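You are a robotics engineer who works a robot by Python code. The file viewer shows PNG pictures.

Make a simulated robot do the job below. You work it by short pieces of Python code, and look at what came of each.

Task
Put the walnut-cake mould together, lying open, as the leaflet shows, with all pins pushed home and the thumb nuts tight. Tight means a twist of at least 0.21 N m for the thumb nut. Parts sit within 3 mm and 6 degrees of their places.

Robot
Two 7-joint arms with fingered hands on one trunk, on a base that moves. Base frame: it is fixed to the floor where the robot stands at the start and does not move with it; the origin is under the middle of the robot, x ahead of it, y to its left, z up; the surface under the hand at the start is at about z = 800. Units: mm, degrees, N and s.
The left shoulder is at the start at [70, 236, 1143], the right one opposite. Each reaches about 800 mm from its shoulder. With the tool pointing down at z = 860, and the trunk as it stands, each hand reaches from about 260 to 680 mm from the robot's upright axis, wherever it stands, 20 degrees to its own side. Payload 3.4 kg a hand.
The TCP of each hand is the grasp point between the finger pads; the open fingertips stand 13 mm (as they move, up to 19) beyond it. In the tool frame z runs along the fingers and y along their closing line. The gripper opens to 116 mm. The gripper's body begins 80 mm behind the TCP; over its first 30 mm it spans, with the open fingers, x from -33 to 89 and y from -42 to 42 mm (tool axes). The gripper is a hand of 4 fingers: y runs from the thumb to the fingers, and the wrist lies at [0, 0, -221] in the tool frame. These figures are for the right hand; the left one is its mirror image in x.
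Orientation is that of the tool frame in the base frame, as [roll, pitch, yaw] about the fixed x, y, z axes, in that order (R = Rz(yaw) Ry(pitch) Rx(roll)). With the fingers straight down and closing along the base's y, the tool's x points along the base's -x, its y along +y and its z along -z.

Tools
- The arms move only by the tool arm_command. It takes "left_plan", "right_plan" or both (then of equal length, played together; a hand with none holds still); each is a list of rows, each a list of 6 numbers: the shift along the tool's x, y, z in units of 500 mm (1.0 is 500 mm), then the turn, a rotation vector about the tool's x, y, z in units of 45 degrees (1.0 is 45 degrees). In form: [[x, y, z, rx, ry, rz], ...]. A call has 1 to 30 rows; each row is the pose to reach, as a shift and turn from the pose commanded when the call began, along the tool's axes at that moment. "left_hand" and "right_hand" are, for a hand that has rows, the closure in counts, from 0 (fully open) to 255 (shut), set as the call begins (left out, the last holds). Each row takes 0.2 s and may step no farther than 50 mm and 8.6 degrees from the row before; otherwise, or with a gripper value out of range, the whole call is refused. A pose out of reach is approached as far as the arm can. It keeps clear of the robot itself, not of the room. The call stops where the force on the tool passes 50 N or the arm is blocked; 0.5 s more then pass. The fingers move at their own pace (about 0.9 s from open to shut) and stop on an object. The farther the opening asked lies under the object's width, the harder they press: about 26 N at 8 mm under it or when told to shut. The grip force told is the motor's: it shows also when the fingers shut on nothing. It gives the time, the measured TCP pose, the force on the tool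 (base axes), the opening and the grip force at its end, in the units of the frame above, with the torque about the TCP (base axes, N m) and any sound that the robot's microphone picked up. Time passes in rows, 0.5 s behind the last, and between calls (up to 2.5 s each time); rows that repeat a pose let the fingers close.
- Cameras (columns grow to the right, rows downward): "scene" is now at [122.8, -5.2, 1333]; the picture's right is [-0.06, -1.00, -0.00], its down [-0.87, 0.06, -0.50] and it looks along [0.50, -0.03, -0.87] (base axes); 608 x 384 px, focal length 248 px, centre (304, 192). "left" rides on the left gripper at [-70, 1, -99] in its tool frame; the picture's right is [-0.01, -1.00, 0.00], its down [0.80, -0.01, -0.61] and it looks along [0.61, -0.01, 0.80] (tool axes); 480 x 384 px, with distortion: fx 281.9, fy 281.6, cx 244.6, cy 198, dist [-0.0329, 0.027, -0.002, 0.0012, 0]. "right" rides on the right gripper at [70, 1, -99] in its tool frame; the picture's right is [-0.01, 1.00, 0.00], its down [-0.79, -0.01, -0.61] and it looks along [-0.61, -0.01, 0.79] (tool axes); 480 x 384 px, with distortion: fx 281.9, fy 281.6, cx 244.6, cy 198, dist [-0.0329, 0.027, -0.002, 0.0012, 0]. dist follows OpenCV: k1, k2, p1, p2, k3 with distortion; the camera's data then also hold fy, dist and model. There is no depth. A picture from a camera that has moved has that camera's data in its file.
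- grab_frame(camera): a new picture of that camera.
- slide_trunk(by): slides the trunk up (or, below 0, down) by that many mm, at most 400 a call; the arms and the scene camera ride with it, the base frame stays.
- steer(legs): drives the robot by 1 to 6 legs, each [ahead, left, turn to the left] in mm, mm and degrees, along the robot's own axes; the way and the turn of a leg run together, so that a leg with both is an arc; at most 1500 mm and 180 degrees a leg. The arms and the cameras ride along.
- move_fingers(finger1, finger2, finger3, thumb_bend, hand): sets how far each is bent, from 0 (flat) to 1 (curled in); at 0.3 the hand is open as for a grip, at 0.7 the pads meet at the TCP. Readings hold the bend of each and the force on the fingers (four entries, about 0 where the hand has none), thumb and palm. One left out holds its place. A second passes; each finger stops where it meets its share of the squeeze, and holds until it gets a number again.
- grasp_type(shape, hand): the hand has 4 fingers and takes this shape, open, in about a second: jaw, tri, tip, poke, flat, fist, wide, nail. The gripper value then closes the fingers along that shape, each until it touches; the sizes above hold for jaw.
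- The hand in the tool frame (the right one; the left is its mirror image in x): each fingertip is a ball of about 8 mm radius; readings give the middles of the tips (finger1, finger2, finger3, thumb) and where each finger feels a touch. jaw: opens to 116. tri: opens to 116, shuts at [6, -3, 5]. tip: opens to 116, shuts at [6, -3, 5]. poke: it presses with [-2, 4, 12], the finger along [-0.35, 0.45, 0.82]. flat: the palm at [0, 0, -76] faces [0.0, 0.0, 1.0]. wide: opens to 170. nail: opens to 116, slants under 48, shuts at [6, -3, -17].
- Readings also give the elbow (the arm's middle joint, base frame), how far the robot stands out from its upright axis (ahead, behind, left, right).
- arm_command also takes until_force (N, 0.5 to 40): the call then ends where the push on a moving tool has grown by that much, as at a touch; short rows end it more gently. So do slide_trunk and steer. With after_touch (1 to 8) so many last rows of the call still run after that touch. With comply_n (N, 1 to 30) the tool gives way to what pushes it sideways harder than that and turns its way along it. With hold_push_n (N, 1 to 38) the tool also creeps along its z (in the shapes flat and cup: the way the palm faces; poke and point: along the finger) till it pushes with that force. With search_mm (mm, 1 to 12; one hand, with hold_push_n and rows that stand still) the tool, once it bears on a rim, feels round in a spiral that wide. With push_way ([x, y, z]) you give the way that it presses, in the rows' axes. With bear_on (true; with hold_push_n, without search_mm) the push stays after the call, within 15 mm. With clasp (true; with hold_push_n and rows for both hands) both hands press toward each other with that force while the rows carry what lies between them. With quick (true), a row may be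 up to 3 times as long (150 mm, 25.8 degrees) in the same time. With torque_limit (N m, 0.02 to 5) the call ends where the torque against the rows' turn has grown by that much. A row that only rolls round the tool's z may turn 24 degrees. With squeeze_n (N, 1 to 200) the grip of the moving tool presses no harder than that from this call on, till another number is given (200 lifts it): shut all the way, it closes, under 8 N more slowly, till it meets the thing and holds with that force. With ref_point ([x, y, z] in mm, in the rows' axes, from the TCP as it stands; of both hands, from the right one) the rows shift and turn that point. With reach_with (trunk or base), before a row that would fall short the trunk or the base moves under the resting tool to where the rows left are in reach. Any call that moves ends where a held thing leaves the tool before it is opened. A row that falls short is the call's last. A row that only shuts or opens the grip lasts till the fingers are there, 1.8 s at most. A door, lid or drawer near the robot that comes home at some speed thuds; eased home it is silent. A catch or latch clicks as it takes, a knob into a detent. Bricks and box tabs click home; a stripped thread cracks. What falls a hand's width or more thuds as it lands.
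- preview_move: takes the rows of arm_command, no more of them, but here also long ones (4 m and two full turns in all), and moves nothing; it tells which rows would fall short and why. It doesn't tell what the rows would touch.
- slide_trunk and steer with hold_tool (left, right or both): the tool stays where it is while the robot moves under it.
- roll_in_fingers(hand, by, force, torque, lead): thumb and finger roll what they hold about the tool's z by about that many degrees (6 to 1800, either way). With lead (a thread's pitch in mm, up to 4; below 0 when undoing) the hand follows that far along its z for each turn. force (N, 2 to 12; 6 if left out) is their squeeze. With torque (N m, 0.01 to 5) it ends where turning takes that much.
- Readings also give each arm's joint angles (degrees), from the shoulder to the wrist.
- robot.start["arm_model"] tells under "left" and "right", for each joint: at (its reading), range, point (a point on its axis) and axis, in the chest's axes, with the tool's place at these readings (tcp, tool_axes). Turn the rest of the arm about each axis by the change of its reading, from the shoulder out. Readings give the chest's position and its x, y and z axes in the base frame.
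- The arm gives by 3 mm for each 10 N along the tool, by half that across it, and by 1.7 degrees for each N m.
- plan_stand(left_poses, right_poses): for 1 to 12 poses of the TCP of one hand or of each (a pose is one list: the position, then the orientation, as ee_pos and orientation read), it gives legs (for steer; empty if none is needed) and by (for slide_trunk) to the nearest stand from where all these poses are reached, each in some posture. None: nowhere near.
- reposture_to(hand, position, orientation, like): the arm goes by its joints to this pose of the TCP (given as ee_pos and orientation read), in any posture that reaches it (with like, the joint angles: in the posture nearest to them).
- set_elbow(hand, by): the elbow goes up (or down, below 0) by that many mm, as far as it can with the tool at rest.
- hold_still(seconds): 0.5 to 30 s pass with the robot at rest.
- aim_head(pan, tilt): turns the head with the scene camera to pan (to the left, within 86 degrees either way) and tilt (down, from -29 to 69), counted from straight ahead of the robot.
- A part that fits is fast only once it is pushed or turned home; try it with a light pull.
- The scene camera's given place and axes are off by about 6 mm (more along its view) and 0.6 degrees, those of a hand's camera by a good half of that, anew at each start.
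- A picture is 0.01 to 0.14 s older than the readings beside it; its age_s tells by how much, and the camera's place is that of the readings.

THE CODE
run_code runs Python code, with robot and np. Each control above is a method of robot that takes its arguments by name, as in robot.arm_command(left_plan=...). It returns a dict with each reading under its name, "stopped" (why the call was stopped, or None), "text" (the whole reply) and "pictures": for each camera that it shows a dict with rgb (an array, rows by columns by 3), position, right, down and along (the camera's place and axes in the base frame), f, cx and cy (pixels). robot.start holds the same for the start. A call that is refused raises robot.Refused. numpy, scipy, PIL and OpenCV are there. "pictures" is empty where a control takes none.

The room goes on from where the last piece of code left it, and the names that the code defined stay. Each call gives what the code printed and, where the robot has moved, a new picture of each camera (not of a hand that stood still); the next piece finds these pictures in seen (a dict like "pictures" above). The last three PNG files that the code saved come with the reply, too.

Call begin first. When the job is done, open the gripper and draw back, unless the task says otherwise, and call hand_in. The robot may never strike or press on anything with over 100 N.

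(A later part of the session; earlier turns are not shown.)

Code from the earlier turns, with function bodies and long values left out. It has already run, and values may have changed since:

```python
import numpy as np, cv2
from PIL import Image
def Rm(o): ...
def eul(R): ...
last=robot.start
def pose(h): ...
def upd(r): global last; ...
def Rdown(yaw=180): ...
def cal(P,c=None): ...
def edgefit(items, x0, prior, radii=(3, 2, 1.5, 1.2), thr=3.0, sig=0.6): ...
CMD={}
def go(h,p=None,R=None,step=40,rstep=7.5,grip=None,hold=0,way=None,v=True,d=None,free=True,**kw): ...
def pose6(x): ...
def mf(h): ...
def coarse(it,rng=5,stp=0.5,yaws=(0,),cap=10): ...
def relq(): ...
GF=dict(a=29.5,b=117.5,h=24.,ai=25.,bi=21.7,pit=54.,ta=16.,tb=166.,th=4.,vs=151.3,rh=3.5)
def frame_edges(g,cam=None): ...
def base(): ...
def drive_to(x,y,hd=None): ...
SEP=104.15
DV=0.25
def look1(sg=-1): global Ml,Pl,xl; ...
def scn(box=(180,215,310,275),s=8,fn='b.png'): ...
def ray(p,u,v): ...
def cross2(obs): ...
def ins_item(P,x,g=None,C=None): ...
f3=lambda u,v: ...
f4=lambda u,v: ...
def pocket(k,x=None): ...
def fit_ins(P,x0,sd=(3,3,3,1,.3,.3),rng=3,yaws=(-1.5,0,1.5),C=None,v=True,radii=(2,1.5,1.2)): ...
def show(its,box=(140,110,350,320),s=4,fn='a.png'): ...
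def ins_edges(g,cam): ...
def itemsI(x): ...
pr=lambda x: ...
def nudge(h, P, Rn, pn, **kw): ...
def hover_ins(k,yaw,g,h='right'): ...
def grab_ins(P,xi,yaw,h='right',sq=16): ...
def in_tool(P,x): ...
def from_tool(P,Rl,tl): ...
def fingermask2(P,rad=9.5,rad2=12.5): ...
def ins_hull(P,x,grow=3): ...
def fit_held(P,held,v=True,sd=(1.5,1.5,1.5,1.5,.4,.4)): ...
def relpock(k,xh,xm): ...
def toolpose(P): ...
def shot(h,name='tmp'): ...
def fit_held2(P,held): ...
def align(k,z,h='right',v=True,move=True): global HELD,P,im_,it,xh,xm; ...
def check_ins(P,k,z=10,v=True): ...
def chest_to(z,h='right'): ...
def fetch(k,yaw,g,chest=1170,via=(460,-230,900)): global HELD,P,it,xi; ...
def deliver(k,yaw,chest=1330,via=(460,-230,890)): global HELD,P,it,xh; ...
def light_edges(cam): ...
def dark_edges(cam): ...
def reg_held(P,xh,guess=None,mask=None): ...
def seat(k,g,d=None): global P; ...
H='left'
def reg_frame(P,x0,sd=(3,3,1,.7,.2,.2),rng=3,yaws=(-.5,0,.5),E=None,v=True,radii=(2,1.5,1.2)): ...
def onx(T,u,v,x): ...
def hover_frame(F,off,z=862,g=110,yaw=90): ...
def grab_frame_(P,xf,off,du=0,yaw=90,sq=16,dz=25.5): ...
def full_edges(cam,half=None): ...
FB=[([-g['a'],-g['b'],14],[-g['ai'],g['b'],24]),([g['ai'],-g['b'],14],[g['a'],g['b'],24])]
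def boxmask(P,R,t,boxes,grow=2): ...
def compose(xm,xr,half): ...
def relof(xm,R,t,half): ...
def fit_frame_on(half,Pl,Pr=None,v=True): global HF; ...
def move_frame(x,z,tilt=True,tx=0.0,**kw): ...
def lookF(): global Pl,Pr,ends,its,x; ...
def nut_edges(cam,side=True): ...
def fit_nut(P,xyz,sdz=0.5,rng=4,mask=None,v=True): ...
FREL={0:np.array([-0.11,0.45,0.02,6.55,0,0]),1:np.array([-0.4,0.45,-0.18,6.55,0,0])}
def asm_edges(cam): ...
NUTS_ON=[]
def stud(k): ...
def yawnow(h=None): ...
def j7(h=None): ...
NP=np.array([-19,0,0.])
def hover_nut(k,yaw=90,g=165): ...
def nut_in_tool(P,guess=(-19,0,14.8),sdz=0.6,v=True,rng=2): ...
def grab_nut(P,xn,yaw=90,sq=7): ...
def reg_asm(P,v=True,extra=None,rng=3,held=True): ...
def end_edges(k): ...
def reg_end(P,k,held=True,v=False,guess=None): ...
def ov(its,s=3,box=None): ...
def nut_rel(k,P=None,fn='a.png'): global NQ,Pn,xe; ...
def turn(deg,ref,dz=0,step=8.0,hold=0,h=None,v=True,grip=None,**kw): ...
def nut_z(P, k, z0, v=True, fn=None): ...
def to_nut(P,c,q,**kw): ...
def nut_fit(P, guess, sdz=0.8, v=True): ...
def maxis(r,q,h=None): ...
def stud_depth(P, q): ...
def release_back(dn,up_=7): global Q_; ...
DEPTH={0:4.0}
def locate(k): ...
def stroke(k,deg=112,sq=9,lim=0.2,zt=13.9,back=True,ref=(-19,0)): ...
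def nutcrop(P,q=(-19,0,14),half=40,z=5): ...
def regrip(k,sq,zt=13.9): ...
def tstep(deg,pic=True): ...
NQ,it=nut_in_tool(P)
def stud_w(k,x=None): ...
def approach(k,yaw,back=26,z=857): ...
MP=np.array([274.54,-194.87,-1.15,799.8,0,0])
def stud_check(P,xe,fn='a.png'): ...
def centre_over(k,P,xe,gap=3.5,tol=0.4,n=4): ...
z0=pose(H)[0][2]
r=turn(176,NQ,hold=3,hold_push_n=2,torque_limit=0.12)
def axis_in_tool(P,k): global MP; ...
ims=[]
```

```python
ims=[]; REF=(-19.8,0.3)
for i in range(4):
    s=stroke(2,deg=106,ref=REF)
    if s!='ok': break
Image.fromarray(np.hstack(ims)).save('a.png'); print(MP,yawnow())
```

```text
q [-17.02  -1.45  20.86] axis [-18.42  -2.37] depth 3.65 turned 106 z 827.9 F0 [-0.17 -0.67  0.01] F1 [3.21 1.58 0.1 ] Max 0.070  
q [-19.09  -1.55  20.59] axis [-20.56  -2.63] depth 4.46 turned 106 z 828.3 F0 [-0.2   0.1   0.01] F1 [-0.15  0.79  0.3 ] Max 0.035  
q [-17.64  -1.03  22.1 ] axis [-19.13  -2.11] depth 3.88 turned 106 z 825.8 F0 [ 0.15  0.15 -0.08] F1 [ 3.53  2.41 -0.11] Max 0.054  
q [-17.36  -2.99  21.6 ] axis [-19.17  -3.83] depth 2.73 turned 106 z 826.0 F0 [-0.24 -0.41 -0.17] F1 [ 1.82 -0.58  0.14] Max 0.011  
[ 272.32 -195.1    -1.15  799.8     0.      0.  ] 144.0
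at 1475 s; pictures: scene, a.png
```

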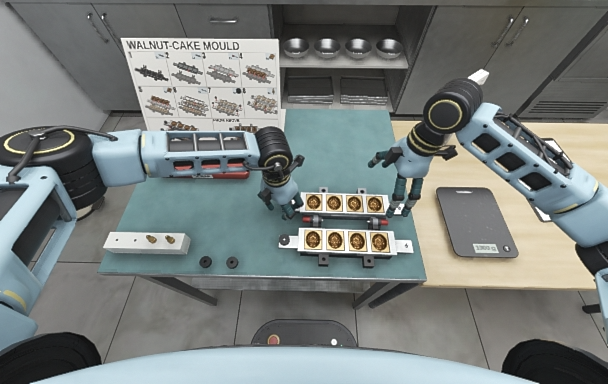

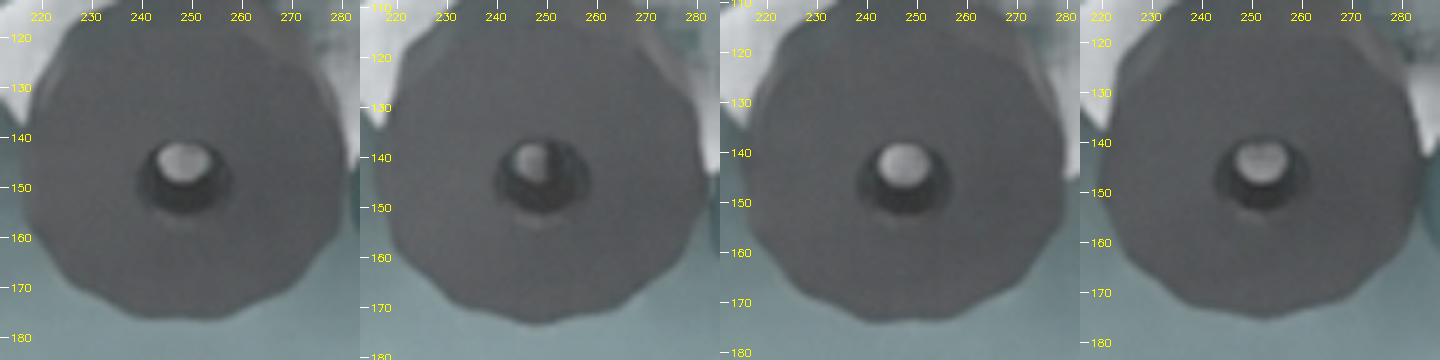

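```python
ims=[]
for i in range(5):
    s=stroke(2,deg=106,ref=REF,sq=11)
    if s!='ok': break
Image.fromarray(np.hstack(ims)).save('a.png'); print(MP,yawnow(),DEPTH)
```

```text
q [-18.54  -1.2   20.66] axis [-20.09  -2.  ] depth 2.41 turned 106 z 827.6 F0 [ 0.07 -0.38 -0.08] F1 [ 2.28  1.17 -1.22] Max 0.048  
q [-18.04  -0.88  20.82] axis [-19.66  -1.69] depth 2.37 turned 106 z 828.0 F0 [ 0.33 -0.29 -0.05] F1 [1.44 0.74 0.24] Max -0.024  
q [-18.26  -1.47  20.93] axis [-19.83  -2.45] depth 1.23 turned 106 z 827.1 F0 [ 0.44 -0.38 -0.04] F1 [ 3.2  -1.39  0.03] Max 0.006  
q [-18.46  -2.38  21.56] axis [-20.28  -3.16] depth 0.48 turned 106 z 826.7 F0 [ 0.09 -0.19 -0.27] F1 [-0.2  -1.88 -0.13] Max 0.066  
q [-18.58  -0.89  21.18] axis [-19.96  -1.73] depth 1.48 turned 106 z 825.6 F0 [ 0.19  0.18 -0.26] F1 [1.28 0.13 0.14] Max 0.018  
[ 273.17 -196.34   -1.15  799.8     0.      0.  ] 143.8 {0: 1.9, 2: np.float64(1.698319444444444)}
at 1534 s; pictures: scene, a.png
```

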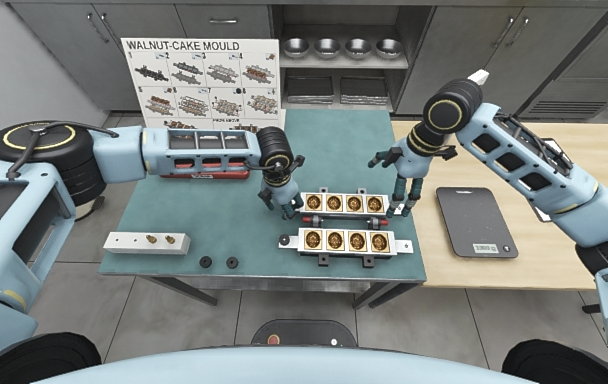

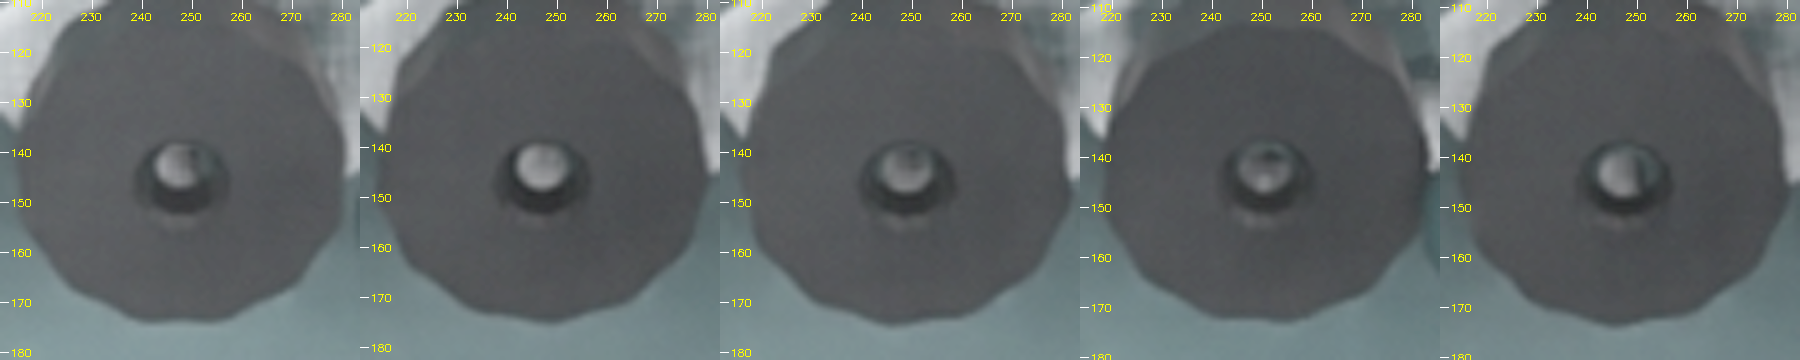

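```python
ims=[]
for i in range(4):
    s=stroke(2,deg=106,ref=REF,sq=13)
    if s!='ok': break
Image.fromarray(np.hstack(ims)).save('a.png'); print(MP,yawnow(),DEPTH)
```

```text
q [-18.18  -1.1   21.09] axis [-19.59  -1.82] depth 0.87 turned 106 z 825.9 F0 [-0.05 -0.02 -0.06] F1 [2.49 0.46 0.07] Max 0.061  
q [-18.16  -1.75  21.8 ] axis [-19.61  -2.56] depth 0.41 turned 70 z 826.1 F0 [ 0.07  0.07 -0.06] F1 [ 2.05  0.96 -0.3 ] Max 0.132 stopped in row 10 (left hand): the torque grew by the amount asked; the commanded pose is now the measured one 
[ 272.73 -195.98   -1.15  799.8     0.      0.  ] 73.7 {0: 1.9, 2: np.float64(1.2827638888888884)}
at 1553 s; pictures: scene, left, a.png
```

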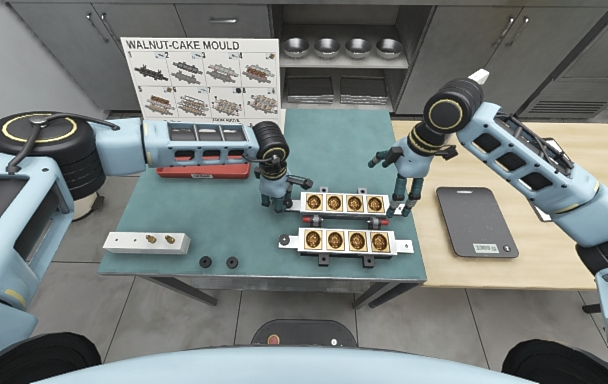

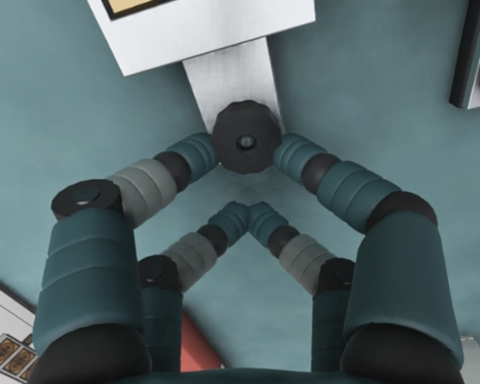

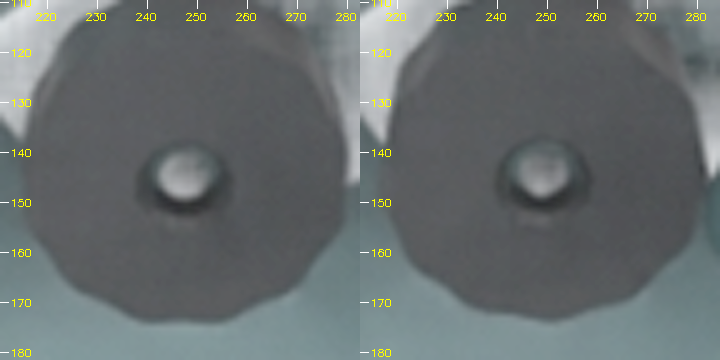

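```python
def tstep(deg,pic=False,ref=None):
    r=turn(deg,ref or REF,step=2.5,hold=4,v=False); Rt=pose(H)[1]; m=maxis(r,NP)
    print('yaw %.1f'%eul(Rt)[2],'F',Rt.T@mf(H),'Mz',r[H+'_moment'][2],'Max %.3f'%m,r[H+'_finger forces'][0],r[H+'_finger forces'][4],[(k_,v) for k_,v in r.items() if 'sound' in k_ or 'hear' in k_ or 'micro' in k_] or '',r.get('stopped') or '')
    if pic: ims.append(nutcrop(shot(H),half=40,z=4))
    return m
def tighten(maxdeg,target=0.315):
    ms=[0]; tot=0
    while tot<maxdeg:
        dg=10 if ms[-1]<0.25 else 6
        dg=min(dg,maxdeg-tot); ms.append(tstep(dg,pic=(len(ms)%2==1))); tot+=dg
        if np.mean(ms[-2:])>target or ms[-1]>0.38: return True,tot
    return False,tot
release_back(66); ims=[]; DEPTH[2]=1.2
r=regrip(2,18); ims=[]
ok,tot=tighten(96); print(ok,tot)
Image.fromarray(np.hstack(ims[-6:])).save('a.png')
```

```text
q [-21.23  -3.78  20.22] axis [-22.49  -4.48  21.43] depth -1.7535795555966125 F [-0.15 -0.64 -0.24] [0.03, -0.01, 0.02] [14.2, 0.0, 0.0, 0.1, 16.3, 0.0] 13.2 [[-19.5, 14.5, 3.5], None, None, [-17.7, -12.4, 4.0]] z 825.1
yaw 129.9 F [ 1.28 -3.64  0.31] Mz 0.15 Max 0.219 17.1 20.1  
yaw 120.0 F [ 2.31 -3.06  0.27] Mz 0.21 Max 0.268 18.6 19.8  
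yaw 113.8 F [ 6.18 -1.94 -0.17] Mz 0.07 Max 0.107 17.0 15.8  
yaw 104.2 F [ 8.54 -1.35 -0.01] Mz 0.2 Max 0.226 19.1 15.6  
yaw 94.1 F [ 9.34 -2.27  0.13] Mz 0.22 Max 0.263 19.9 16.6  
yaw 88.2 F [ 9.5  -1.36 -0.21] Mz 0.28 Max 0.306 21.5 17.1  
yaw 82.3 F [10.76 -0.78 -0.31] Mz 0.31 Max 0.325 23.3 17.3  
True 58
at 1573 s; pictures: scene, left, a.png
```

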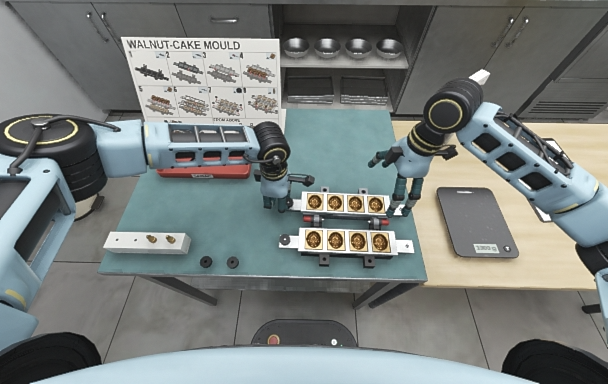

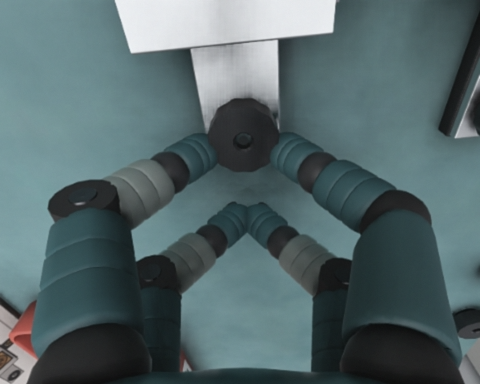

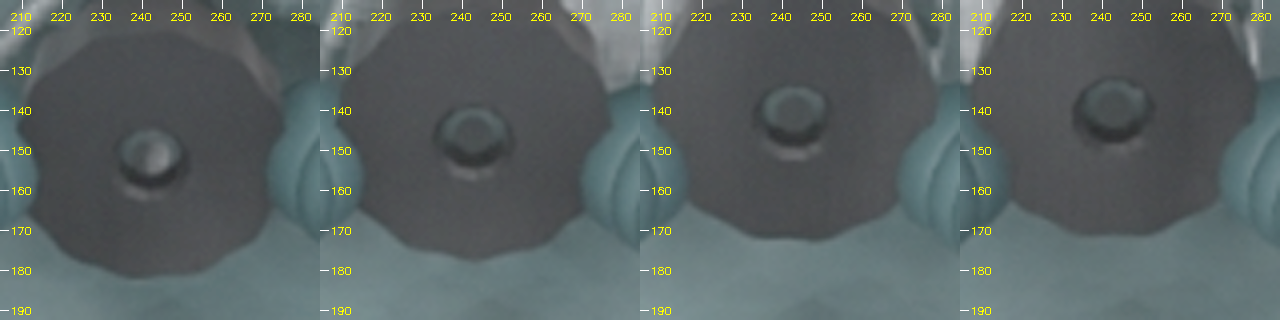

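```python
release_back(36); ims=[]
P=shot(H); out=reg_asm(P,rng=6); MP=np.r_[out[0][:3],799.8,0,0]
r=regrip(2,20); ims=[]
for i in range(5):
    m=tstep(4,pic=True)
    if m>0.33 or np.linalg.norm(mf(H)[:2])>6: break
Image.fromarray(np.hstack(ims[-6:])).save('a.png')
```

```text
reg [ 272.52 -196.42   -1.56  798.59   -0.09    0.11] [37] 0.18
q [-20.95  -1.36  21.7 ] axis [-22.86  -1.57  22.88] depth 1.2610087750759007 F [-0.06  0.08 -0.18] [0.04, -0.02, 0.05] [11.7, 0.0, 0.0, 0.0, 11.8, 0.1] 13.7 [[-19.2, 13.1, 4.8], None, None, [-17.8, -13.1, 4.8]] z 825.8
yaw 113.9 F [ 0.93  1.4  -0.01] Mz 0.17 Max 0.143 19.6 18.1  
yaw 110.1 F [1.56 1.65 0.09] Mz 0.24 Max 0.209 20.9 19.0  
yaw 106.2 F [ 1.96  1.91 -0.15] Mz 0.34 Max 0.304 21.0 19.0  
yaw 102.3 F [2.69 0.93 0.05] Mz 0.34 Max 0.322 21.6 19.2  
yaw 97.8 F [ 6.54  1.75 -0.09] Mz 0.15 Max 0.117 18.7 14.9
at 1589 s; pictures: scene, left, a.png
```

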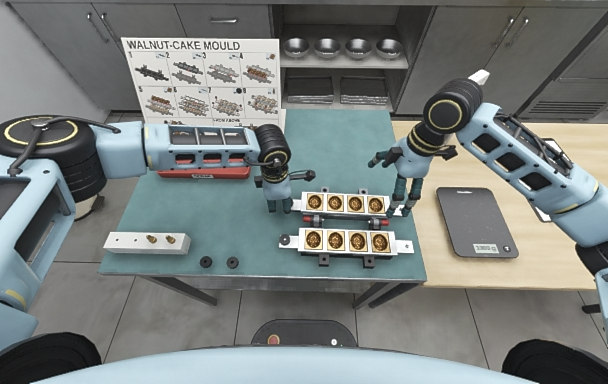

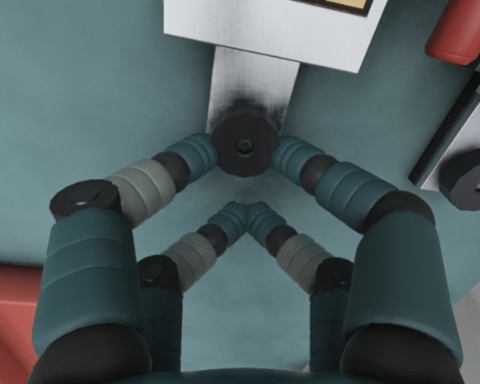

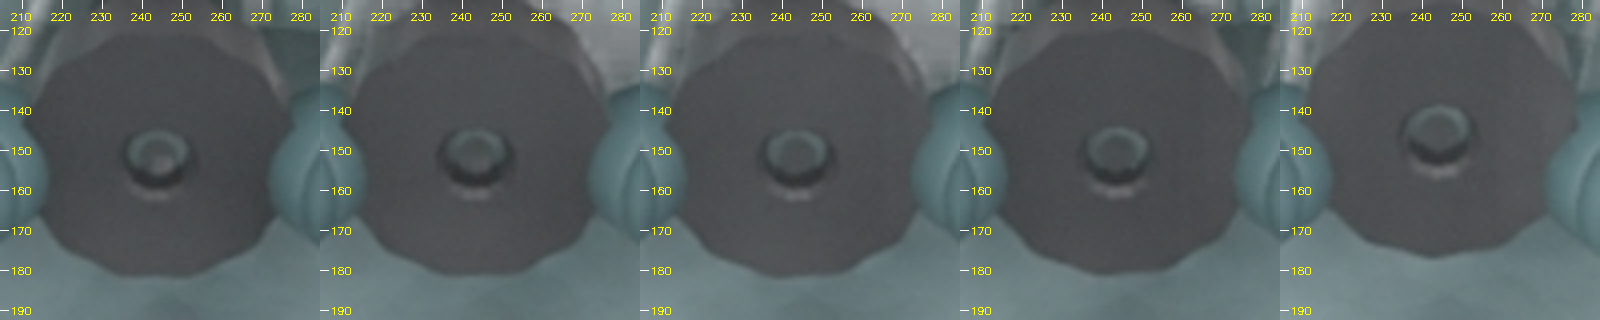

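```python
release_back(8,up_=10); NUTS_ON.append(2)
go(H,d=[0,10,50],step=12,grip=165,v=False)
print(pose('right'),CMD['right'],base())
```

```text
(array([ 366.9, -280.7,  937.5]), array([[ 0.18, -0.98, -0.03],
       [-0.97, -0.18,  0.17],
       [-0.17, -0.  , -0.98]])) [array([ 366.9, -278.9,  936.9]), array([[ 0.17, -0.98, -0.03],
       [-0.97, -0.18,  0.17],
       [-0.18, -0.  , -0.98]]), 1] [-71.5 -92.6   0.5]
at 1593 s; pictures: scene, left
```

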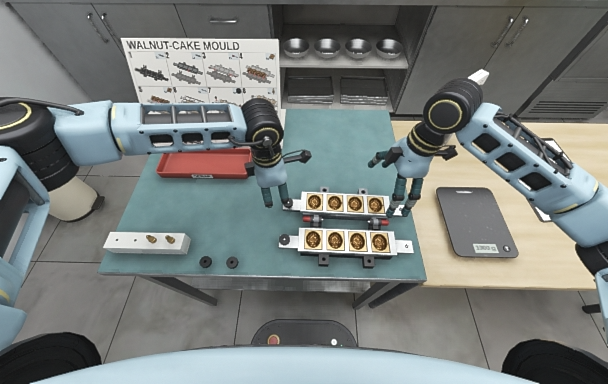

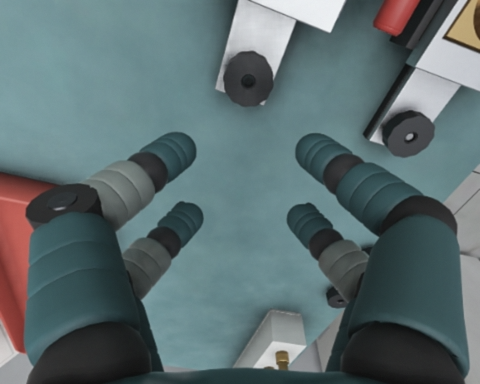

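```python
go('right',[260,-450,1000],None,step=30)
go(H,[300,100,905],Rdown(180),step=25,v=False)
drive_to(-88,-92.6); drive_to(-88,-260); print(base(),pose(H)[0],pose('right')[0],last['chest position'])
chest_to(1195,'both')
```

```text
r t 1595.1 pos [ 261.2 -449.7 1000.3] ori [-179.8   10.1  -79.7] F [-0.3, -0.5, 0.2] M [-0.04, -0.01, 0.01] gap 115.7 ff 0.2
base [-88.8, -95.2, 0.4] stop None [473.0, 263.0, 521.0, 574.0]
base [-86.4, -256.7, 0.6] stop None [470.0, 263.0, 520.0, 575.0]
[ -86.4 -256.7    0.6] [286.  -67.2 905.2] [ 245.  -618.1  998.8] [-85.7, -264.3, 1220.4]
trunk [-84.6, -262.6, 1193.7] None [-702.0, 238.0]
at 1602 s; pictures: scene, right, left
```

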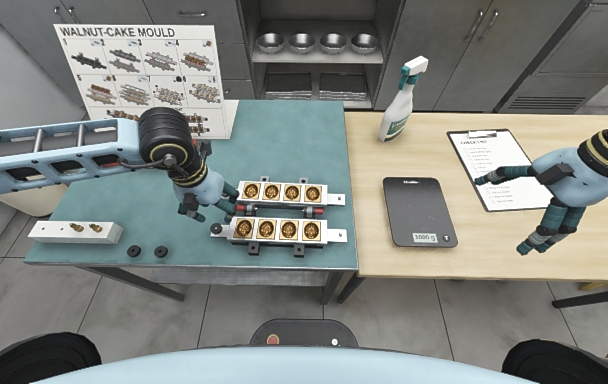

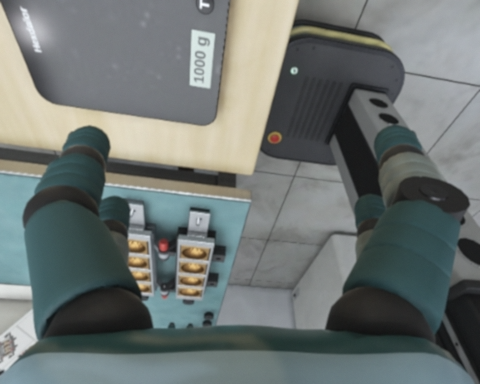

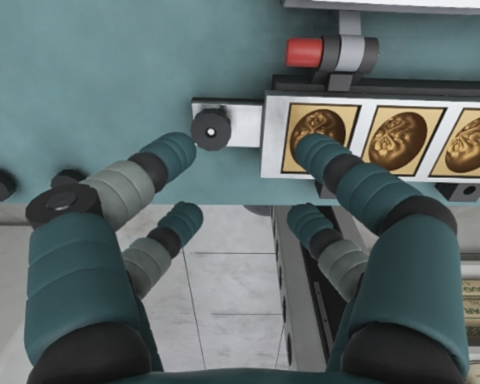

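```python
P=shot(H); MP0=MP.copy(); out=reg_asm(P,rng=8,held=False); print(MP0)
Image.fromarray(ov([out[2]],2,(0,0,480,384))).save('b.png')
MP=np.r_[out[0][:3],799.8,0,0]
go(H,[260,40,895],Rdown(265),step=25,v=False); go(H,[245,80,880],Rdown(355),step=25,v=False); print(j7(H))
P,xn,it=hover_nut(1,yaw=355); print(j7(H),pose(H)[0])
Image.fromarray(ov([it],3,(0,0,480,300))).save('a.png')
```

```text
reg [ 273.88 -198.07   -1.58  798.47   -0.13   -0.04] [132] 0.22
[ 273.69 -196.62   -1.56  799.8     0.      0.  ]
125.1
nut [221.11  79.51 799.69] [44] 0.27
127.6 [239.1  79.3 839.9]
at 1609 s; pictures: scene, left, b.png, a.png
```

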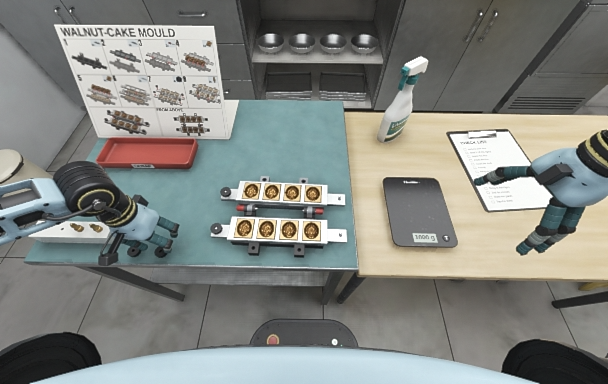

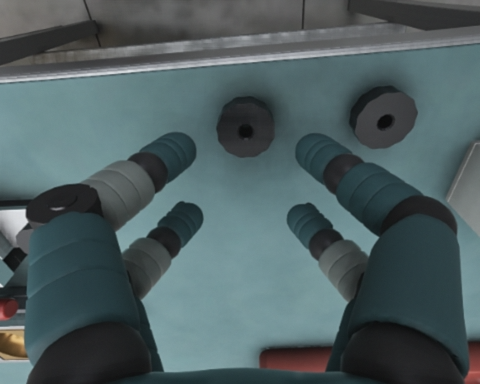

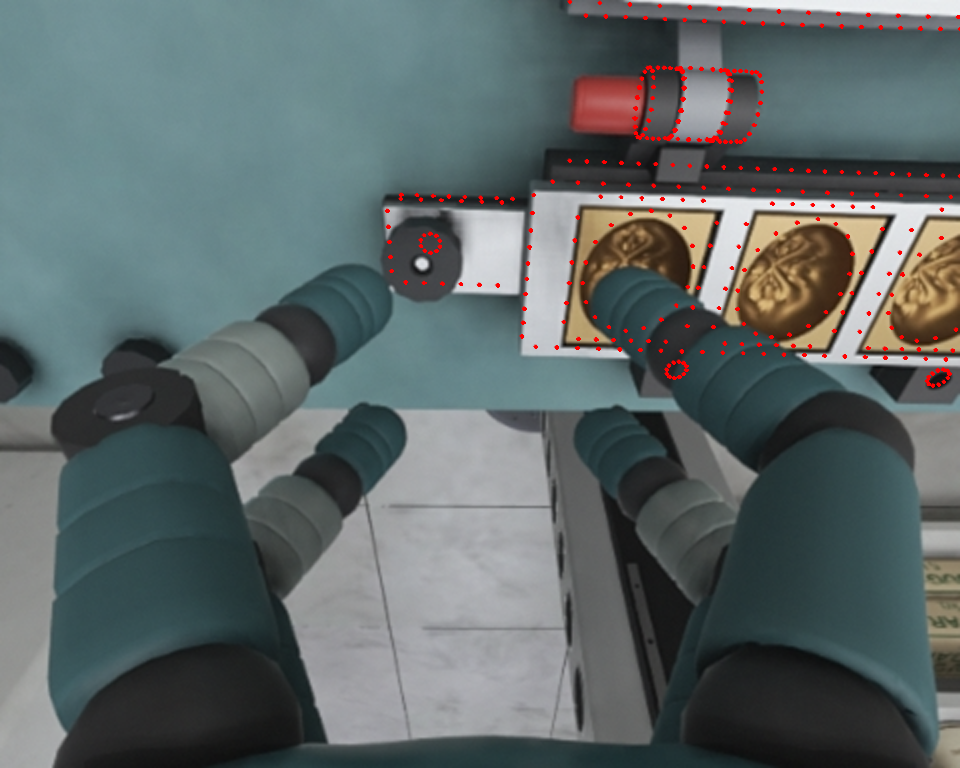

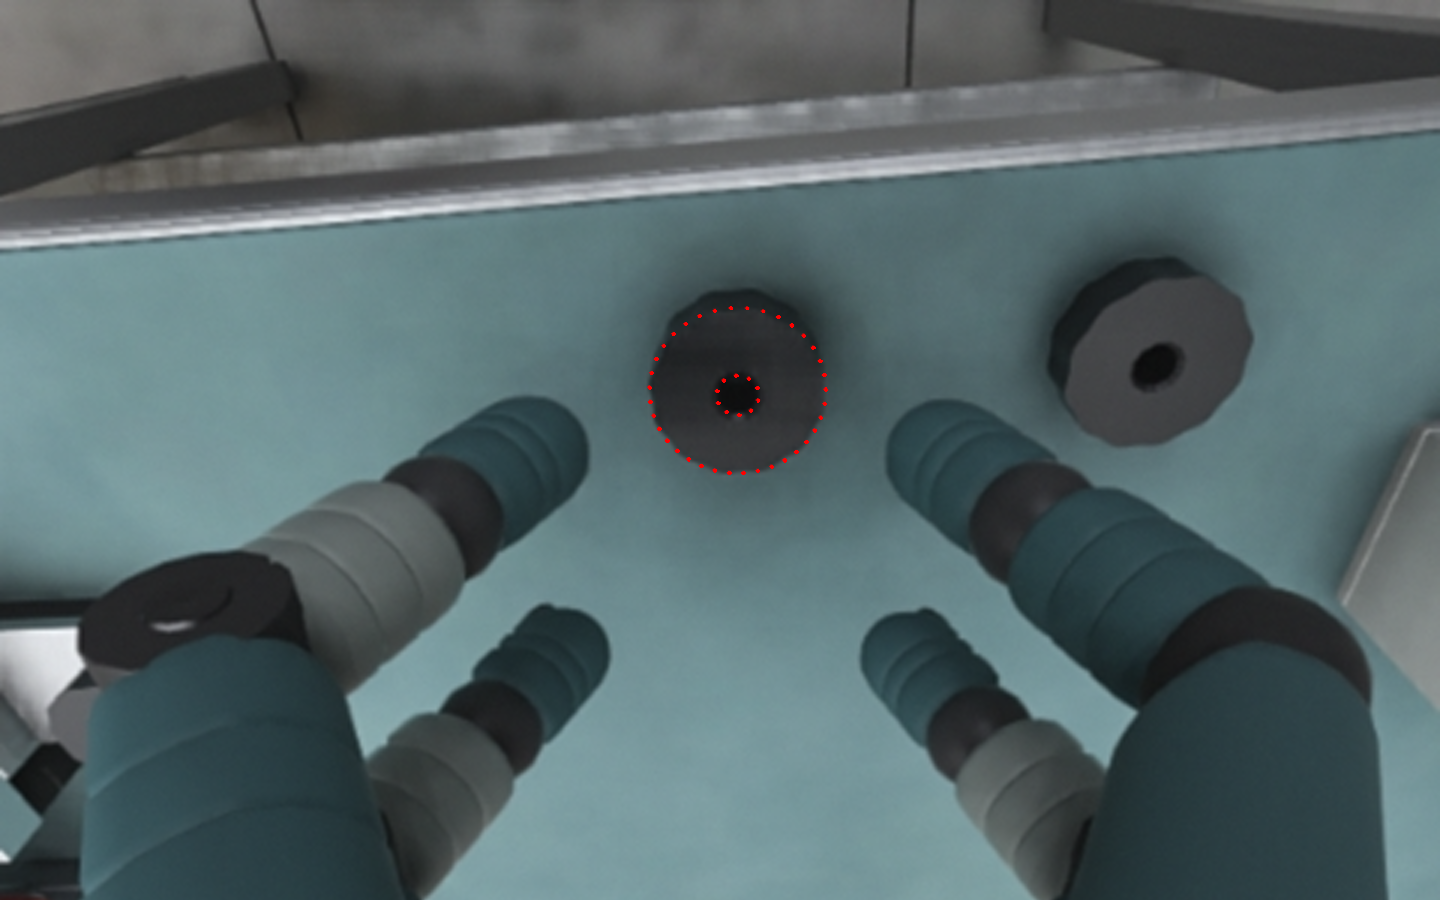

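```python
print(FREL,SEP,DV)
go(H,[240,60,900],None,step=25,grip=0,v=False)
go(H,[285,-190,915],Rdown(345),step=30,hold=2,v=False); print(j7(H))
PA=shot(H); out=reg_asm(PA,rng=8,held=False)
Image.fromarray(ov([out[2]],3,(0,0,480,384))).save('a.png')
```

```text
{0: array([-0.11,  0.45,  0.02,  6.55,  0.  ,  0.  ]), 1: array([-0.4 ,  0.45, -0.18,  6.55,  0.  ,  0.  ])} 104.15 0.25
157.5
reg [ 274.92 -195.17   -1.23  801.16    0.69   -0.58] [598] 0.33
at 1613 s; pictures: scene, left, a.png
```

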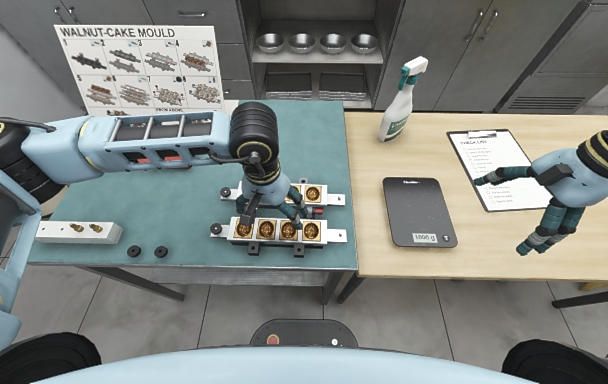

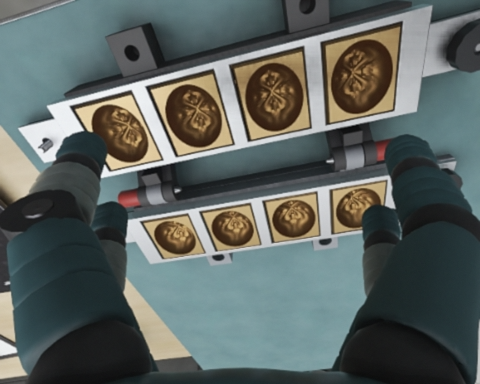

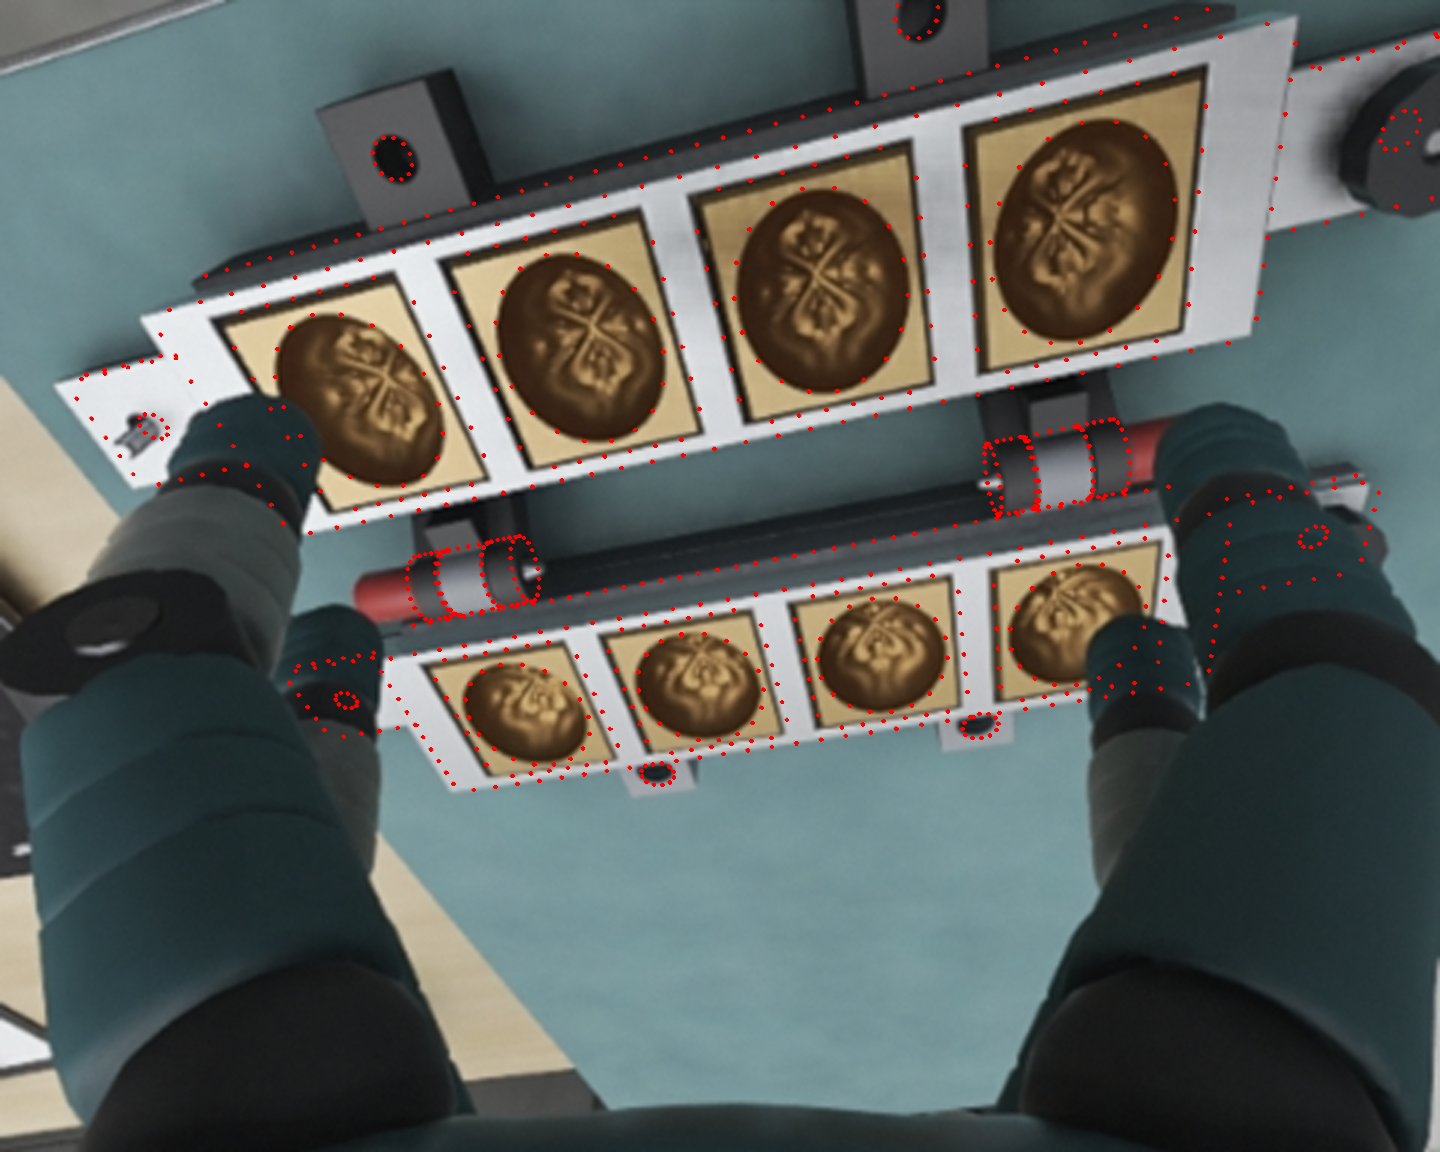

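```python
def nutmask(P,x):
    R,t=pose6(x); m=fingermask2(P,9,13)
    for k in NUTS_ON: m|=boxmask(P,R,t,[(stud(k)*[1,1,0]+[-15,-15,9],stud(k)*[1,1,0]+[15,15,24])],3)
    return m
def reg_multi(P,edges=asm_edges,rng=5,guess=None,sd=(5,5,1,2,.3,.3),v=True):
    Q=dict(P); x0=np.array(MP if guess is None else guess,float); Q['mask']=nutmask(P,x0); C=cal(P)
    def it(x):
        R,t=pose6(x); E,bx,cy=edges(R.T@(C['position']-t)); return [(Q,C,E,R,t,bx,cy)]
    c=[]
    for dz in (-2,-1,0,1,2):
        xx=x0+[0,0,0,dz,0,0]; s,d,yw=coarse(it(xx)[0],rng,yaws=(-.8,-.4,0,.4,.8),cap=20); c.append((s,xx+[d[0],d[1],yw,0,0,0]))
    c.sort(key=lambda a:-a[0]); res=[]
    for s,xs in c[:3]:
        x,info=edgefit(it,xs,lambda x:(x-xs)/np.array(sd),radii=(2.5,1.5,1.2)); res.append((info['n'][0]/(0.2+info['mad']),x,info))
        if v: print(round(s,2),x,info['n'],round(info['mad'],2))
    res.sort(key=lambda a:-a[0]); x=res[0][1]; return x,it(x)[0]
x,it=reg_multi(PA)
Image.fromarray(ov([it],3,(0,0,480,300))).save('a.png')
```

```text
15.55 [ 274.99 -195.14   -1.3   801.16    0.67   -0.55] [627] 0.37
14.69 [ 275.25 -195.02   -1.54  801.13    0.49   -0.39] [606] 0.35
13.77 [ 275.3  -195.02   -1.56  801.09    0.47   -0.37] [602] 0.33
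at 1613 s; pictures: a.png
```

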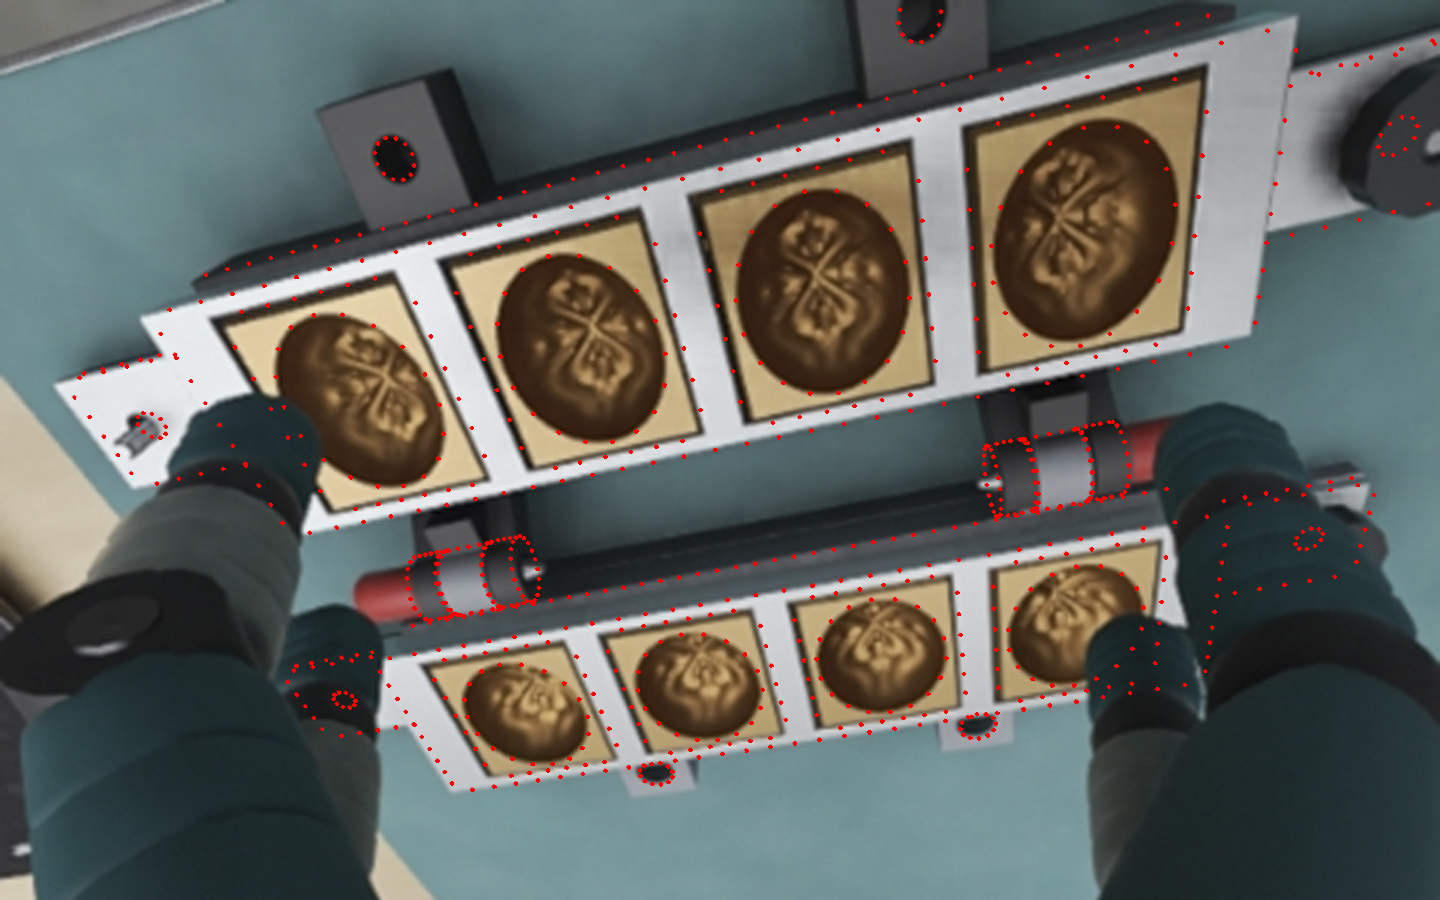

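```python
print(GF,FB)
go(H,[290,-195,925],Rdown(265),step=30,hold=2,v=False); PB=shot(H)
go(H,[290,-195,925],Rdown(180),step=30,hold=2,v=False); PC=shot(H)
Image.fromarray(np.hstack([cv2.resize(P_['rgb'],None,fx=2,fy=2,interpolation=cv2.INTER_CUBIC) for P_ in (PB,PC)])).save('a.png')
```

```text
{'a': np.float64(29.615994083295075), 'b': np.float64(117.54105538424511), 'h': 24.0, 'ai': np.float64(25.670011105256936), 'bi': np.float64(22.207888568974024), 'pit': np.float64(53.91166824836789), 'ta': np.float64(15.792099587052517), 'tb': np.float64(166.5189496176956), 'th': np.float64(3.101771939558965), 'vs': np.float64(151.7068563353467), 'rh': np.float64(3.6154668689532476)} [([np.float64(-29.615994083295075), np.float64(-117.54105538424511), 14], [np.float64(-25.670011105256936), np.float64(117.54105538424511), 24]), ([np.float64(25.670011105256936), np.float64(-117.54105538424511), 14], [np.float64(29.615994083295075), np.float64(117.54105538424511), 24]), ([np.float64(-29.615994083295075), np.float64(-58.711668248367886), 14], [np.float64(29.615994083295075), np.float64(-49.11166824836789), 24]), ([np.float64(-29.615994083295075), np.float64(-4.8), 14], [np.float64(29.615994083295075), np.float64(4.8), 24]), ([np.float64(-29.615994083295075), np.float64(49.11166824836789), 14], [np.float64(29.615994083295075), np.float64(58.711668248367886), 24]), ([np.float64(-29.615994083295075), np.float64(-117.54105538424511), 14], [np.float64(29.615994083295075), -103, 24]), ([np.float64(-15.792099587052517), np.float64(-117.54105538424511), 0], [np.float64(15.792099587052517), -111, 24]), ([np.float64(-15.792099587052517), np.float64(-166.5189496176956), 0], [np.float64(15.792099587052517), -111, np.float64(3.101771939558965)]), ([np.float64(-29.615994083295075), 103, 14], [np.float64(29.615994083295075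), np.float64(117.54105538424511), 24]), ([np.float64(-15.792099587052517), 111, 0], [np.float64(15.792099587052517), np.float64(117.54105538424511), 24]), ([np.float64(-15.792099587052517), 111, 0], [np.float64(15.792099587052517), np.float64(166.5189496176956), np.float64(3.101771939558965)])]
at 1619 s; pictures: scene, left, a.png
```

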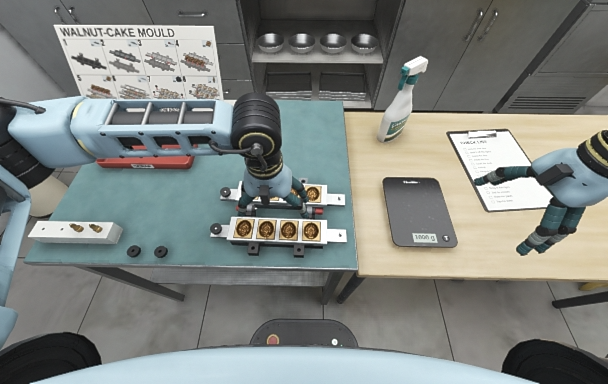

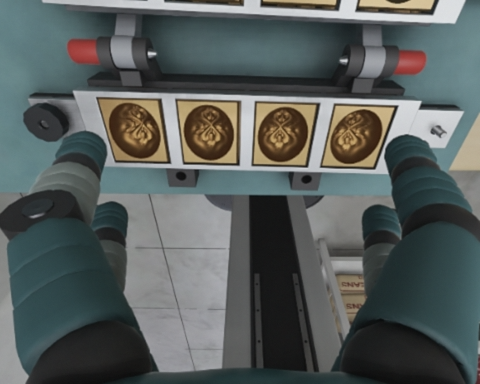

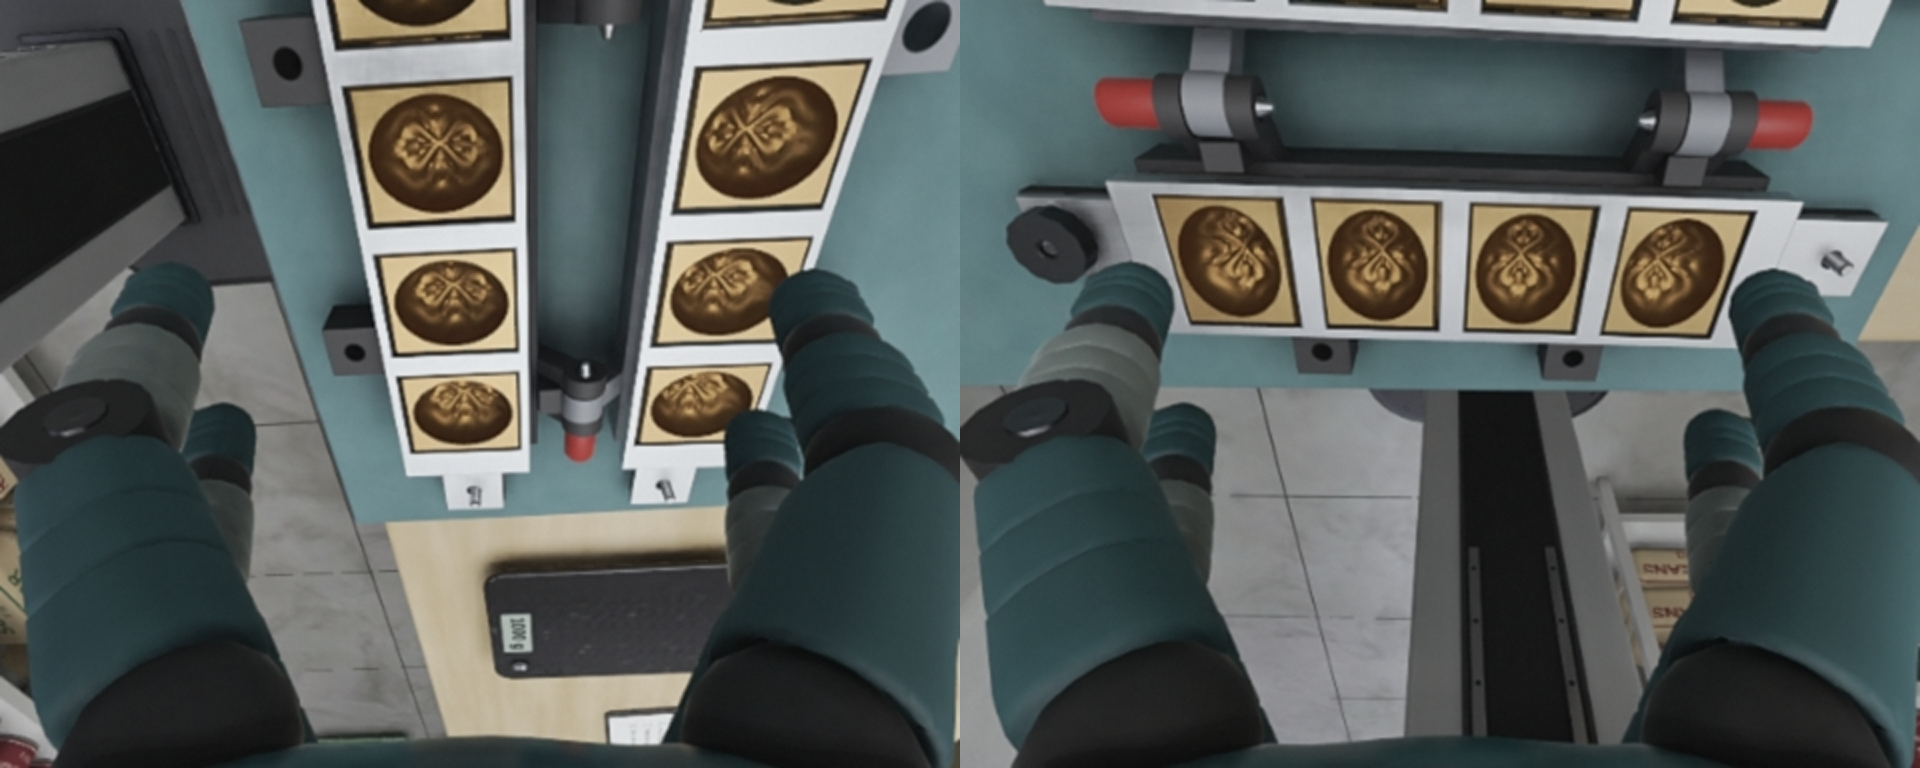

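```python
def part_edges(which):
    def f(cam):
        Ea,b,c=asm_edges(cam)
        if which in (0,1): return full_edges(cam,which)[0],b,c
        h_=which-2; EF=frame_edges(GF)[0]; R,t=compose(np.zeros(6),FREL[h_],h_)
        return np.c_[EF[:,:3]@R.T+t,EF[:,3:]@R.T],b,c
    return f
FIT={}
for nm,P_ in (('A',PA),('B',PB),('C',PC)):
    for w in (0,2,1,3):
        x,it=reg_multi(P_,edges=part_edges(w),rng=4,v=False,sd=(5,5,1,3,1.,1.)); FIT[nm,w]=(x,it)
        print(nm,['dark half','light half','dark frame','light frame'][w],x)
Image.fromarray(ov([FIT['C',0][1],FIT['C',2][1]],4,(0,0,480,220))).save('a.png')
Image.fromarray(ov([FIT['A',0][1],FIT['A',2][1]],4,(0,0,480,220))).save('b.png')
```

```text
A dark half [ 275.44 -194.61   -1.14  801.46    0.91   -0.43]
A dark frame [ 274.19 -195.66   -1.37  802.06   -0.06    0.11]
A light half [ 274.96 -194.49   -1.93  801.64    0.05    0.11]
A light frame [ 274.92 -195.24   -2.09  802.31   -0.05    0.08]
B dark half [ 272.66 -195.22   -1.61  801.55    1.02    0.49]
B dark frame [ 271.92 -196.58   -1.31  801.23   -0.01    0.36]
B light half [ 273.05 -195.66   -1.78  800.43    0.42   -0.34]
B light frame [ 273.29 -196.27   -2.07  800.83   -0.07   -0.09]
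C dark half [ 273.59 -195.     -1.2   801.08    0.02    0.02]
C dark frame [ 273.06 -196.16   -1.22  801.76   -0.06   -0.17]
C light half [ 276.25 -194.91   -2.11  800.45   -0.09   -0.17]
C light frame [ 273.18 -200.46   -1.97  795.42    0.18    0.28]
at 1619 s; pictures: a.png, b.png
```

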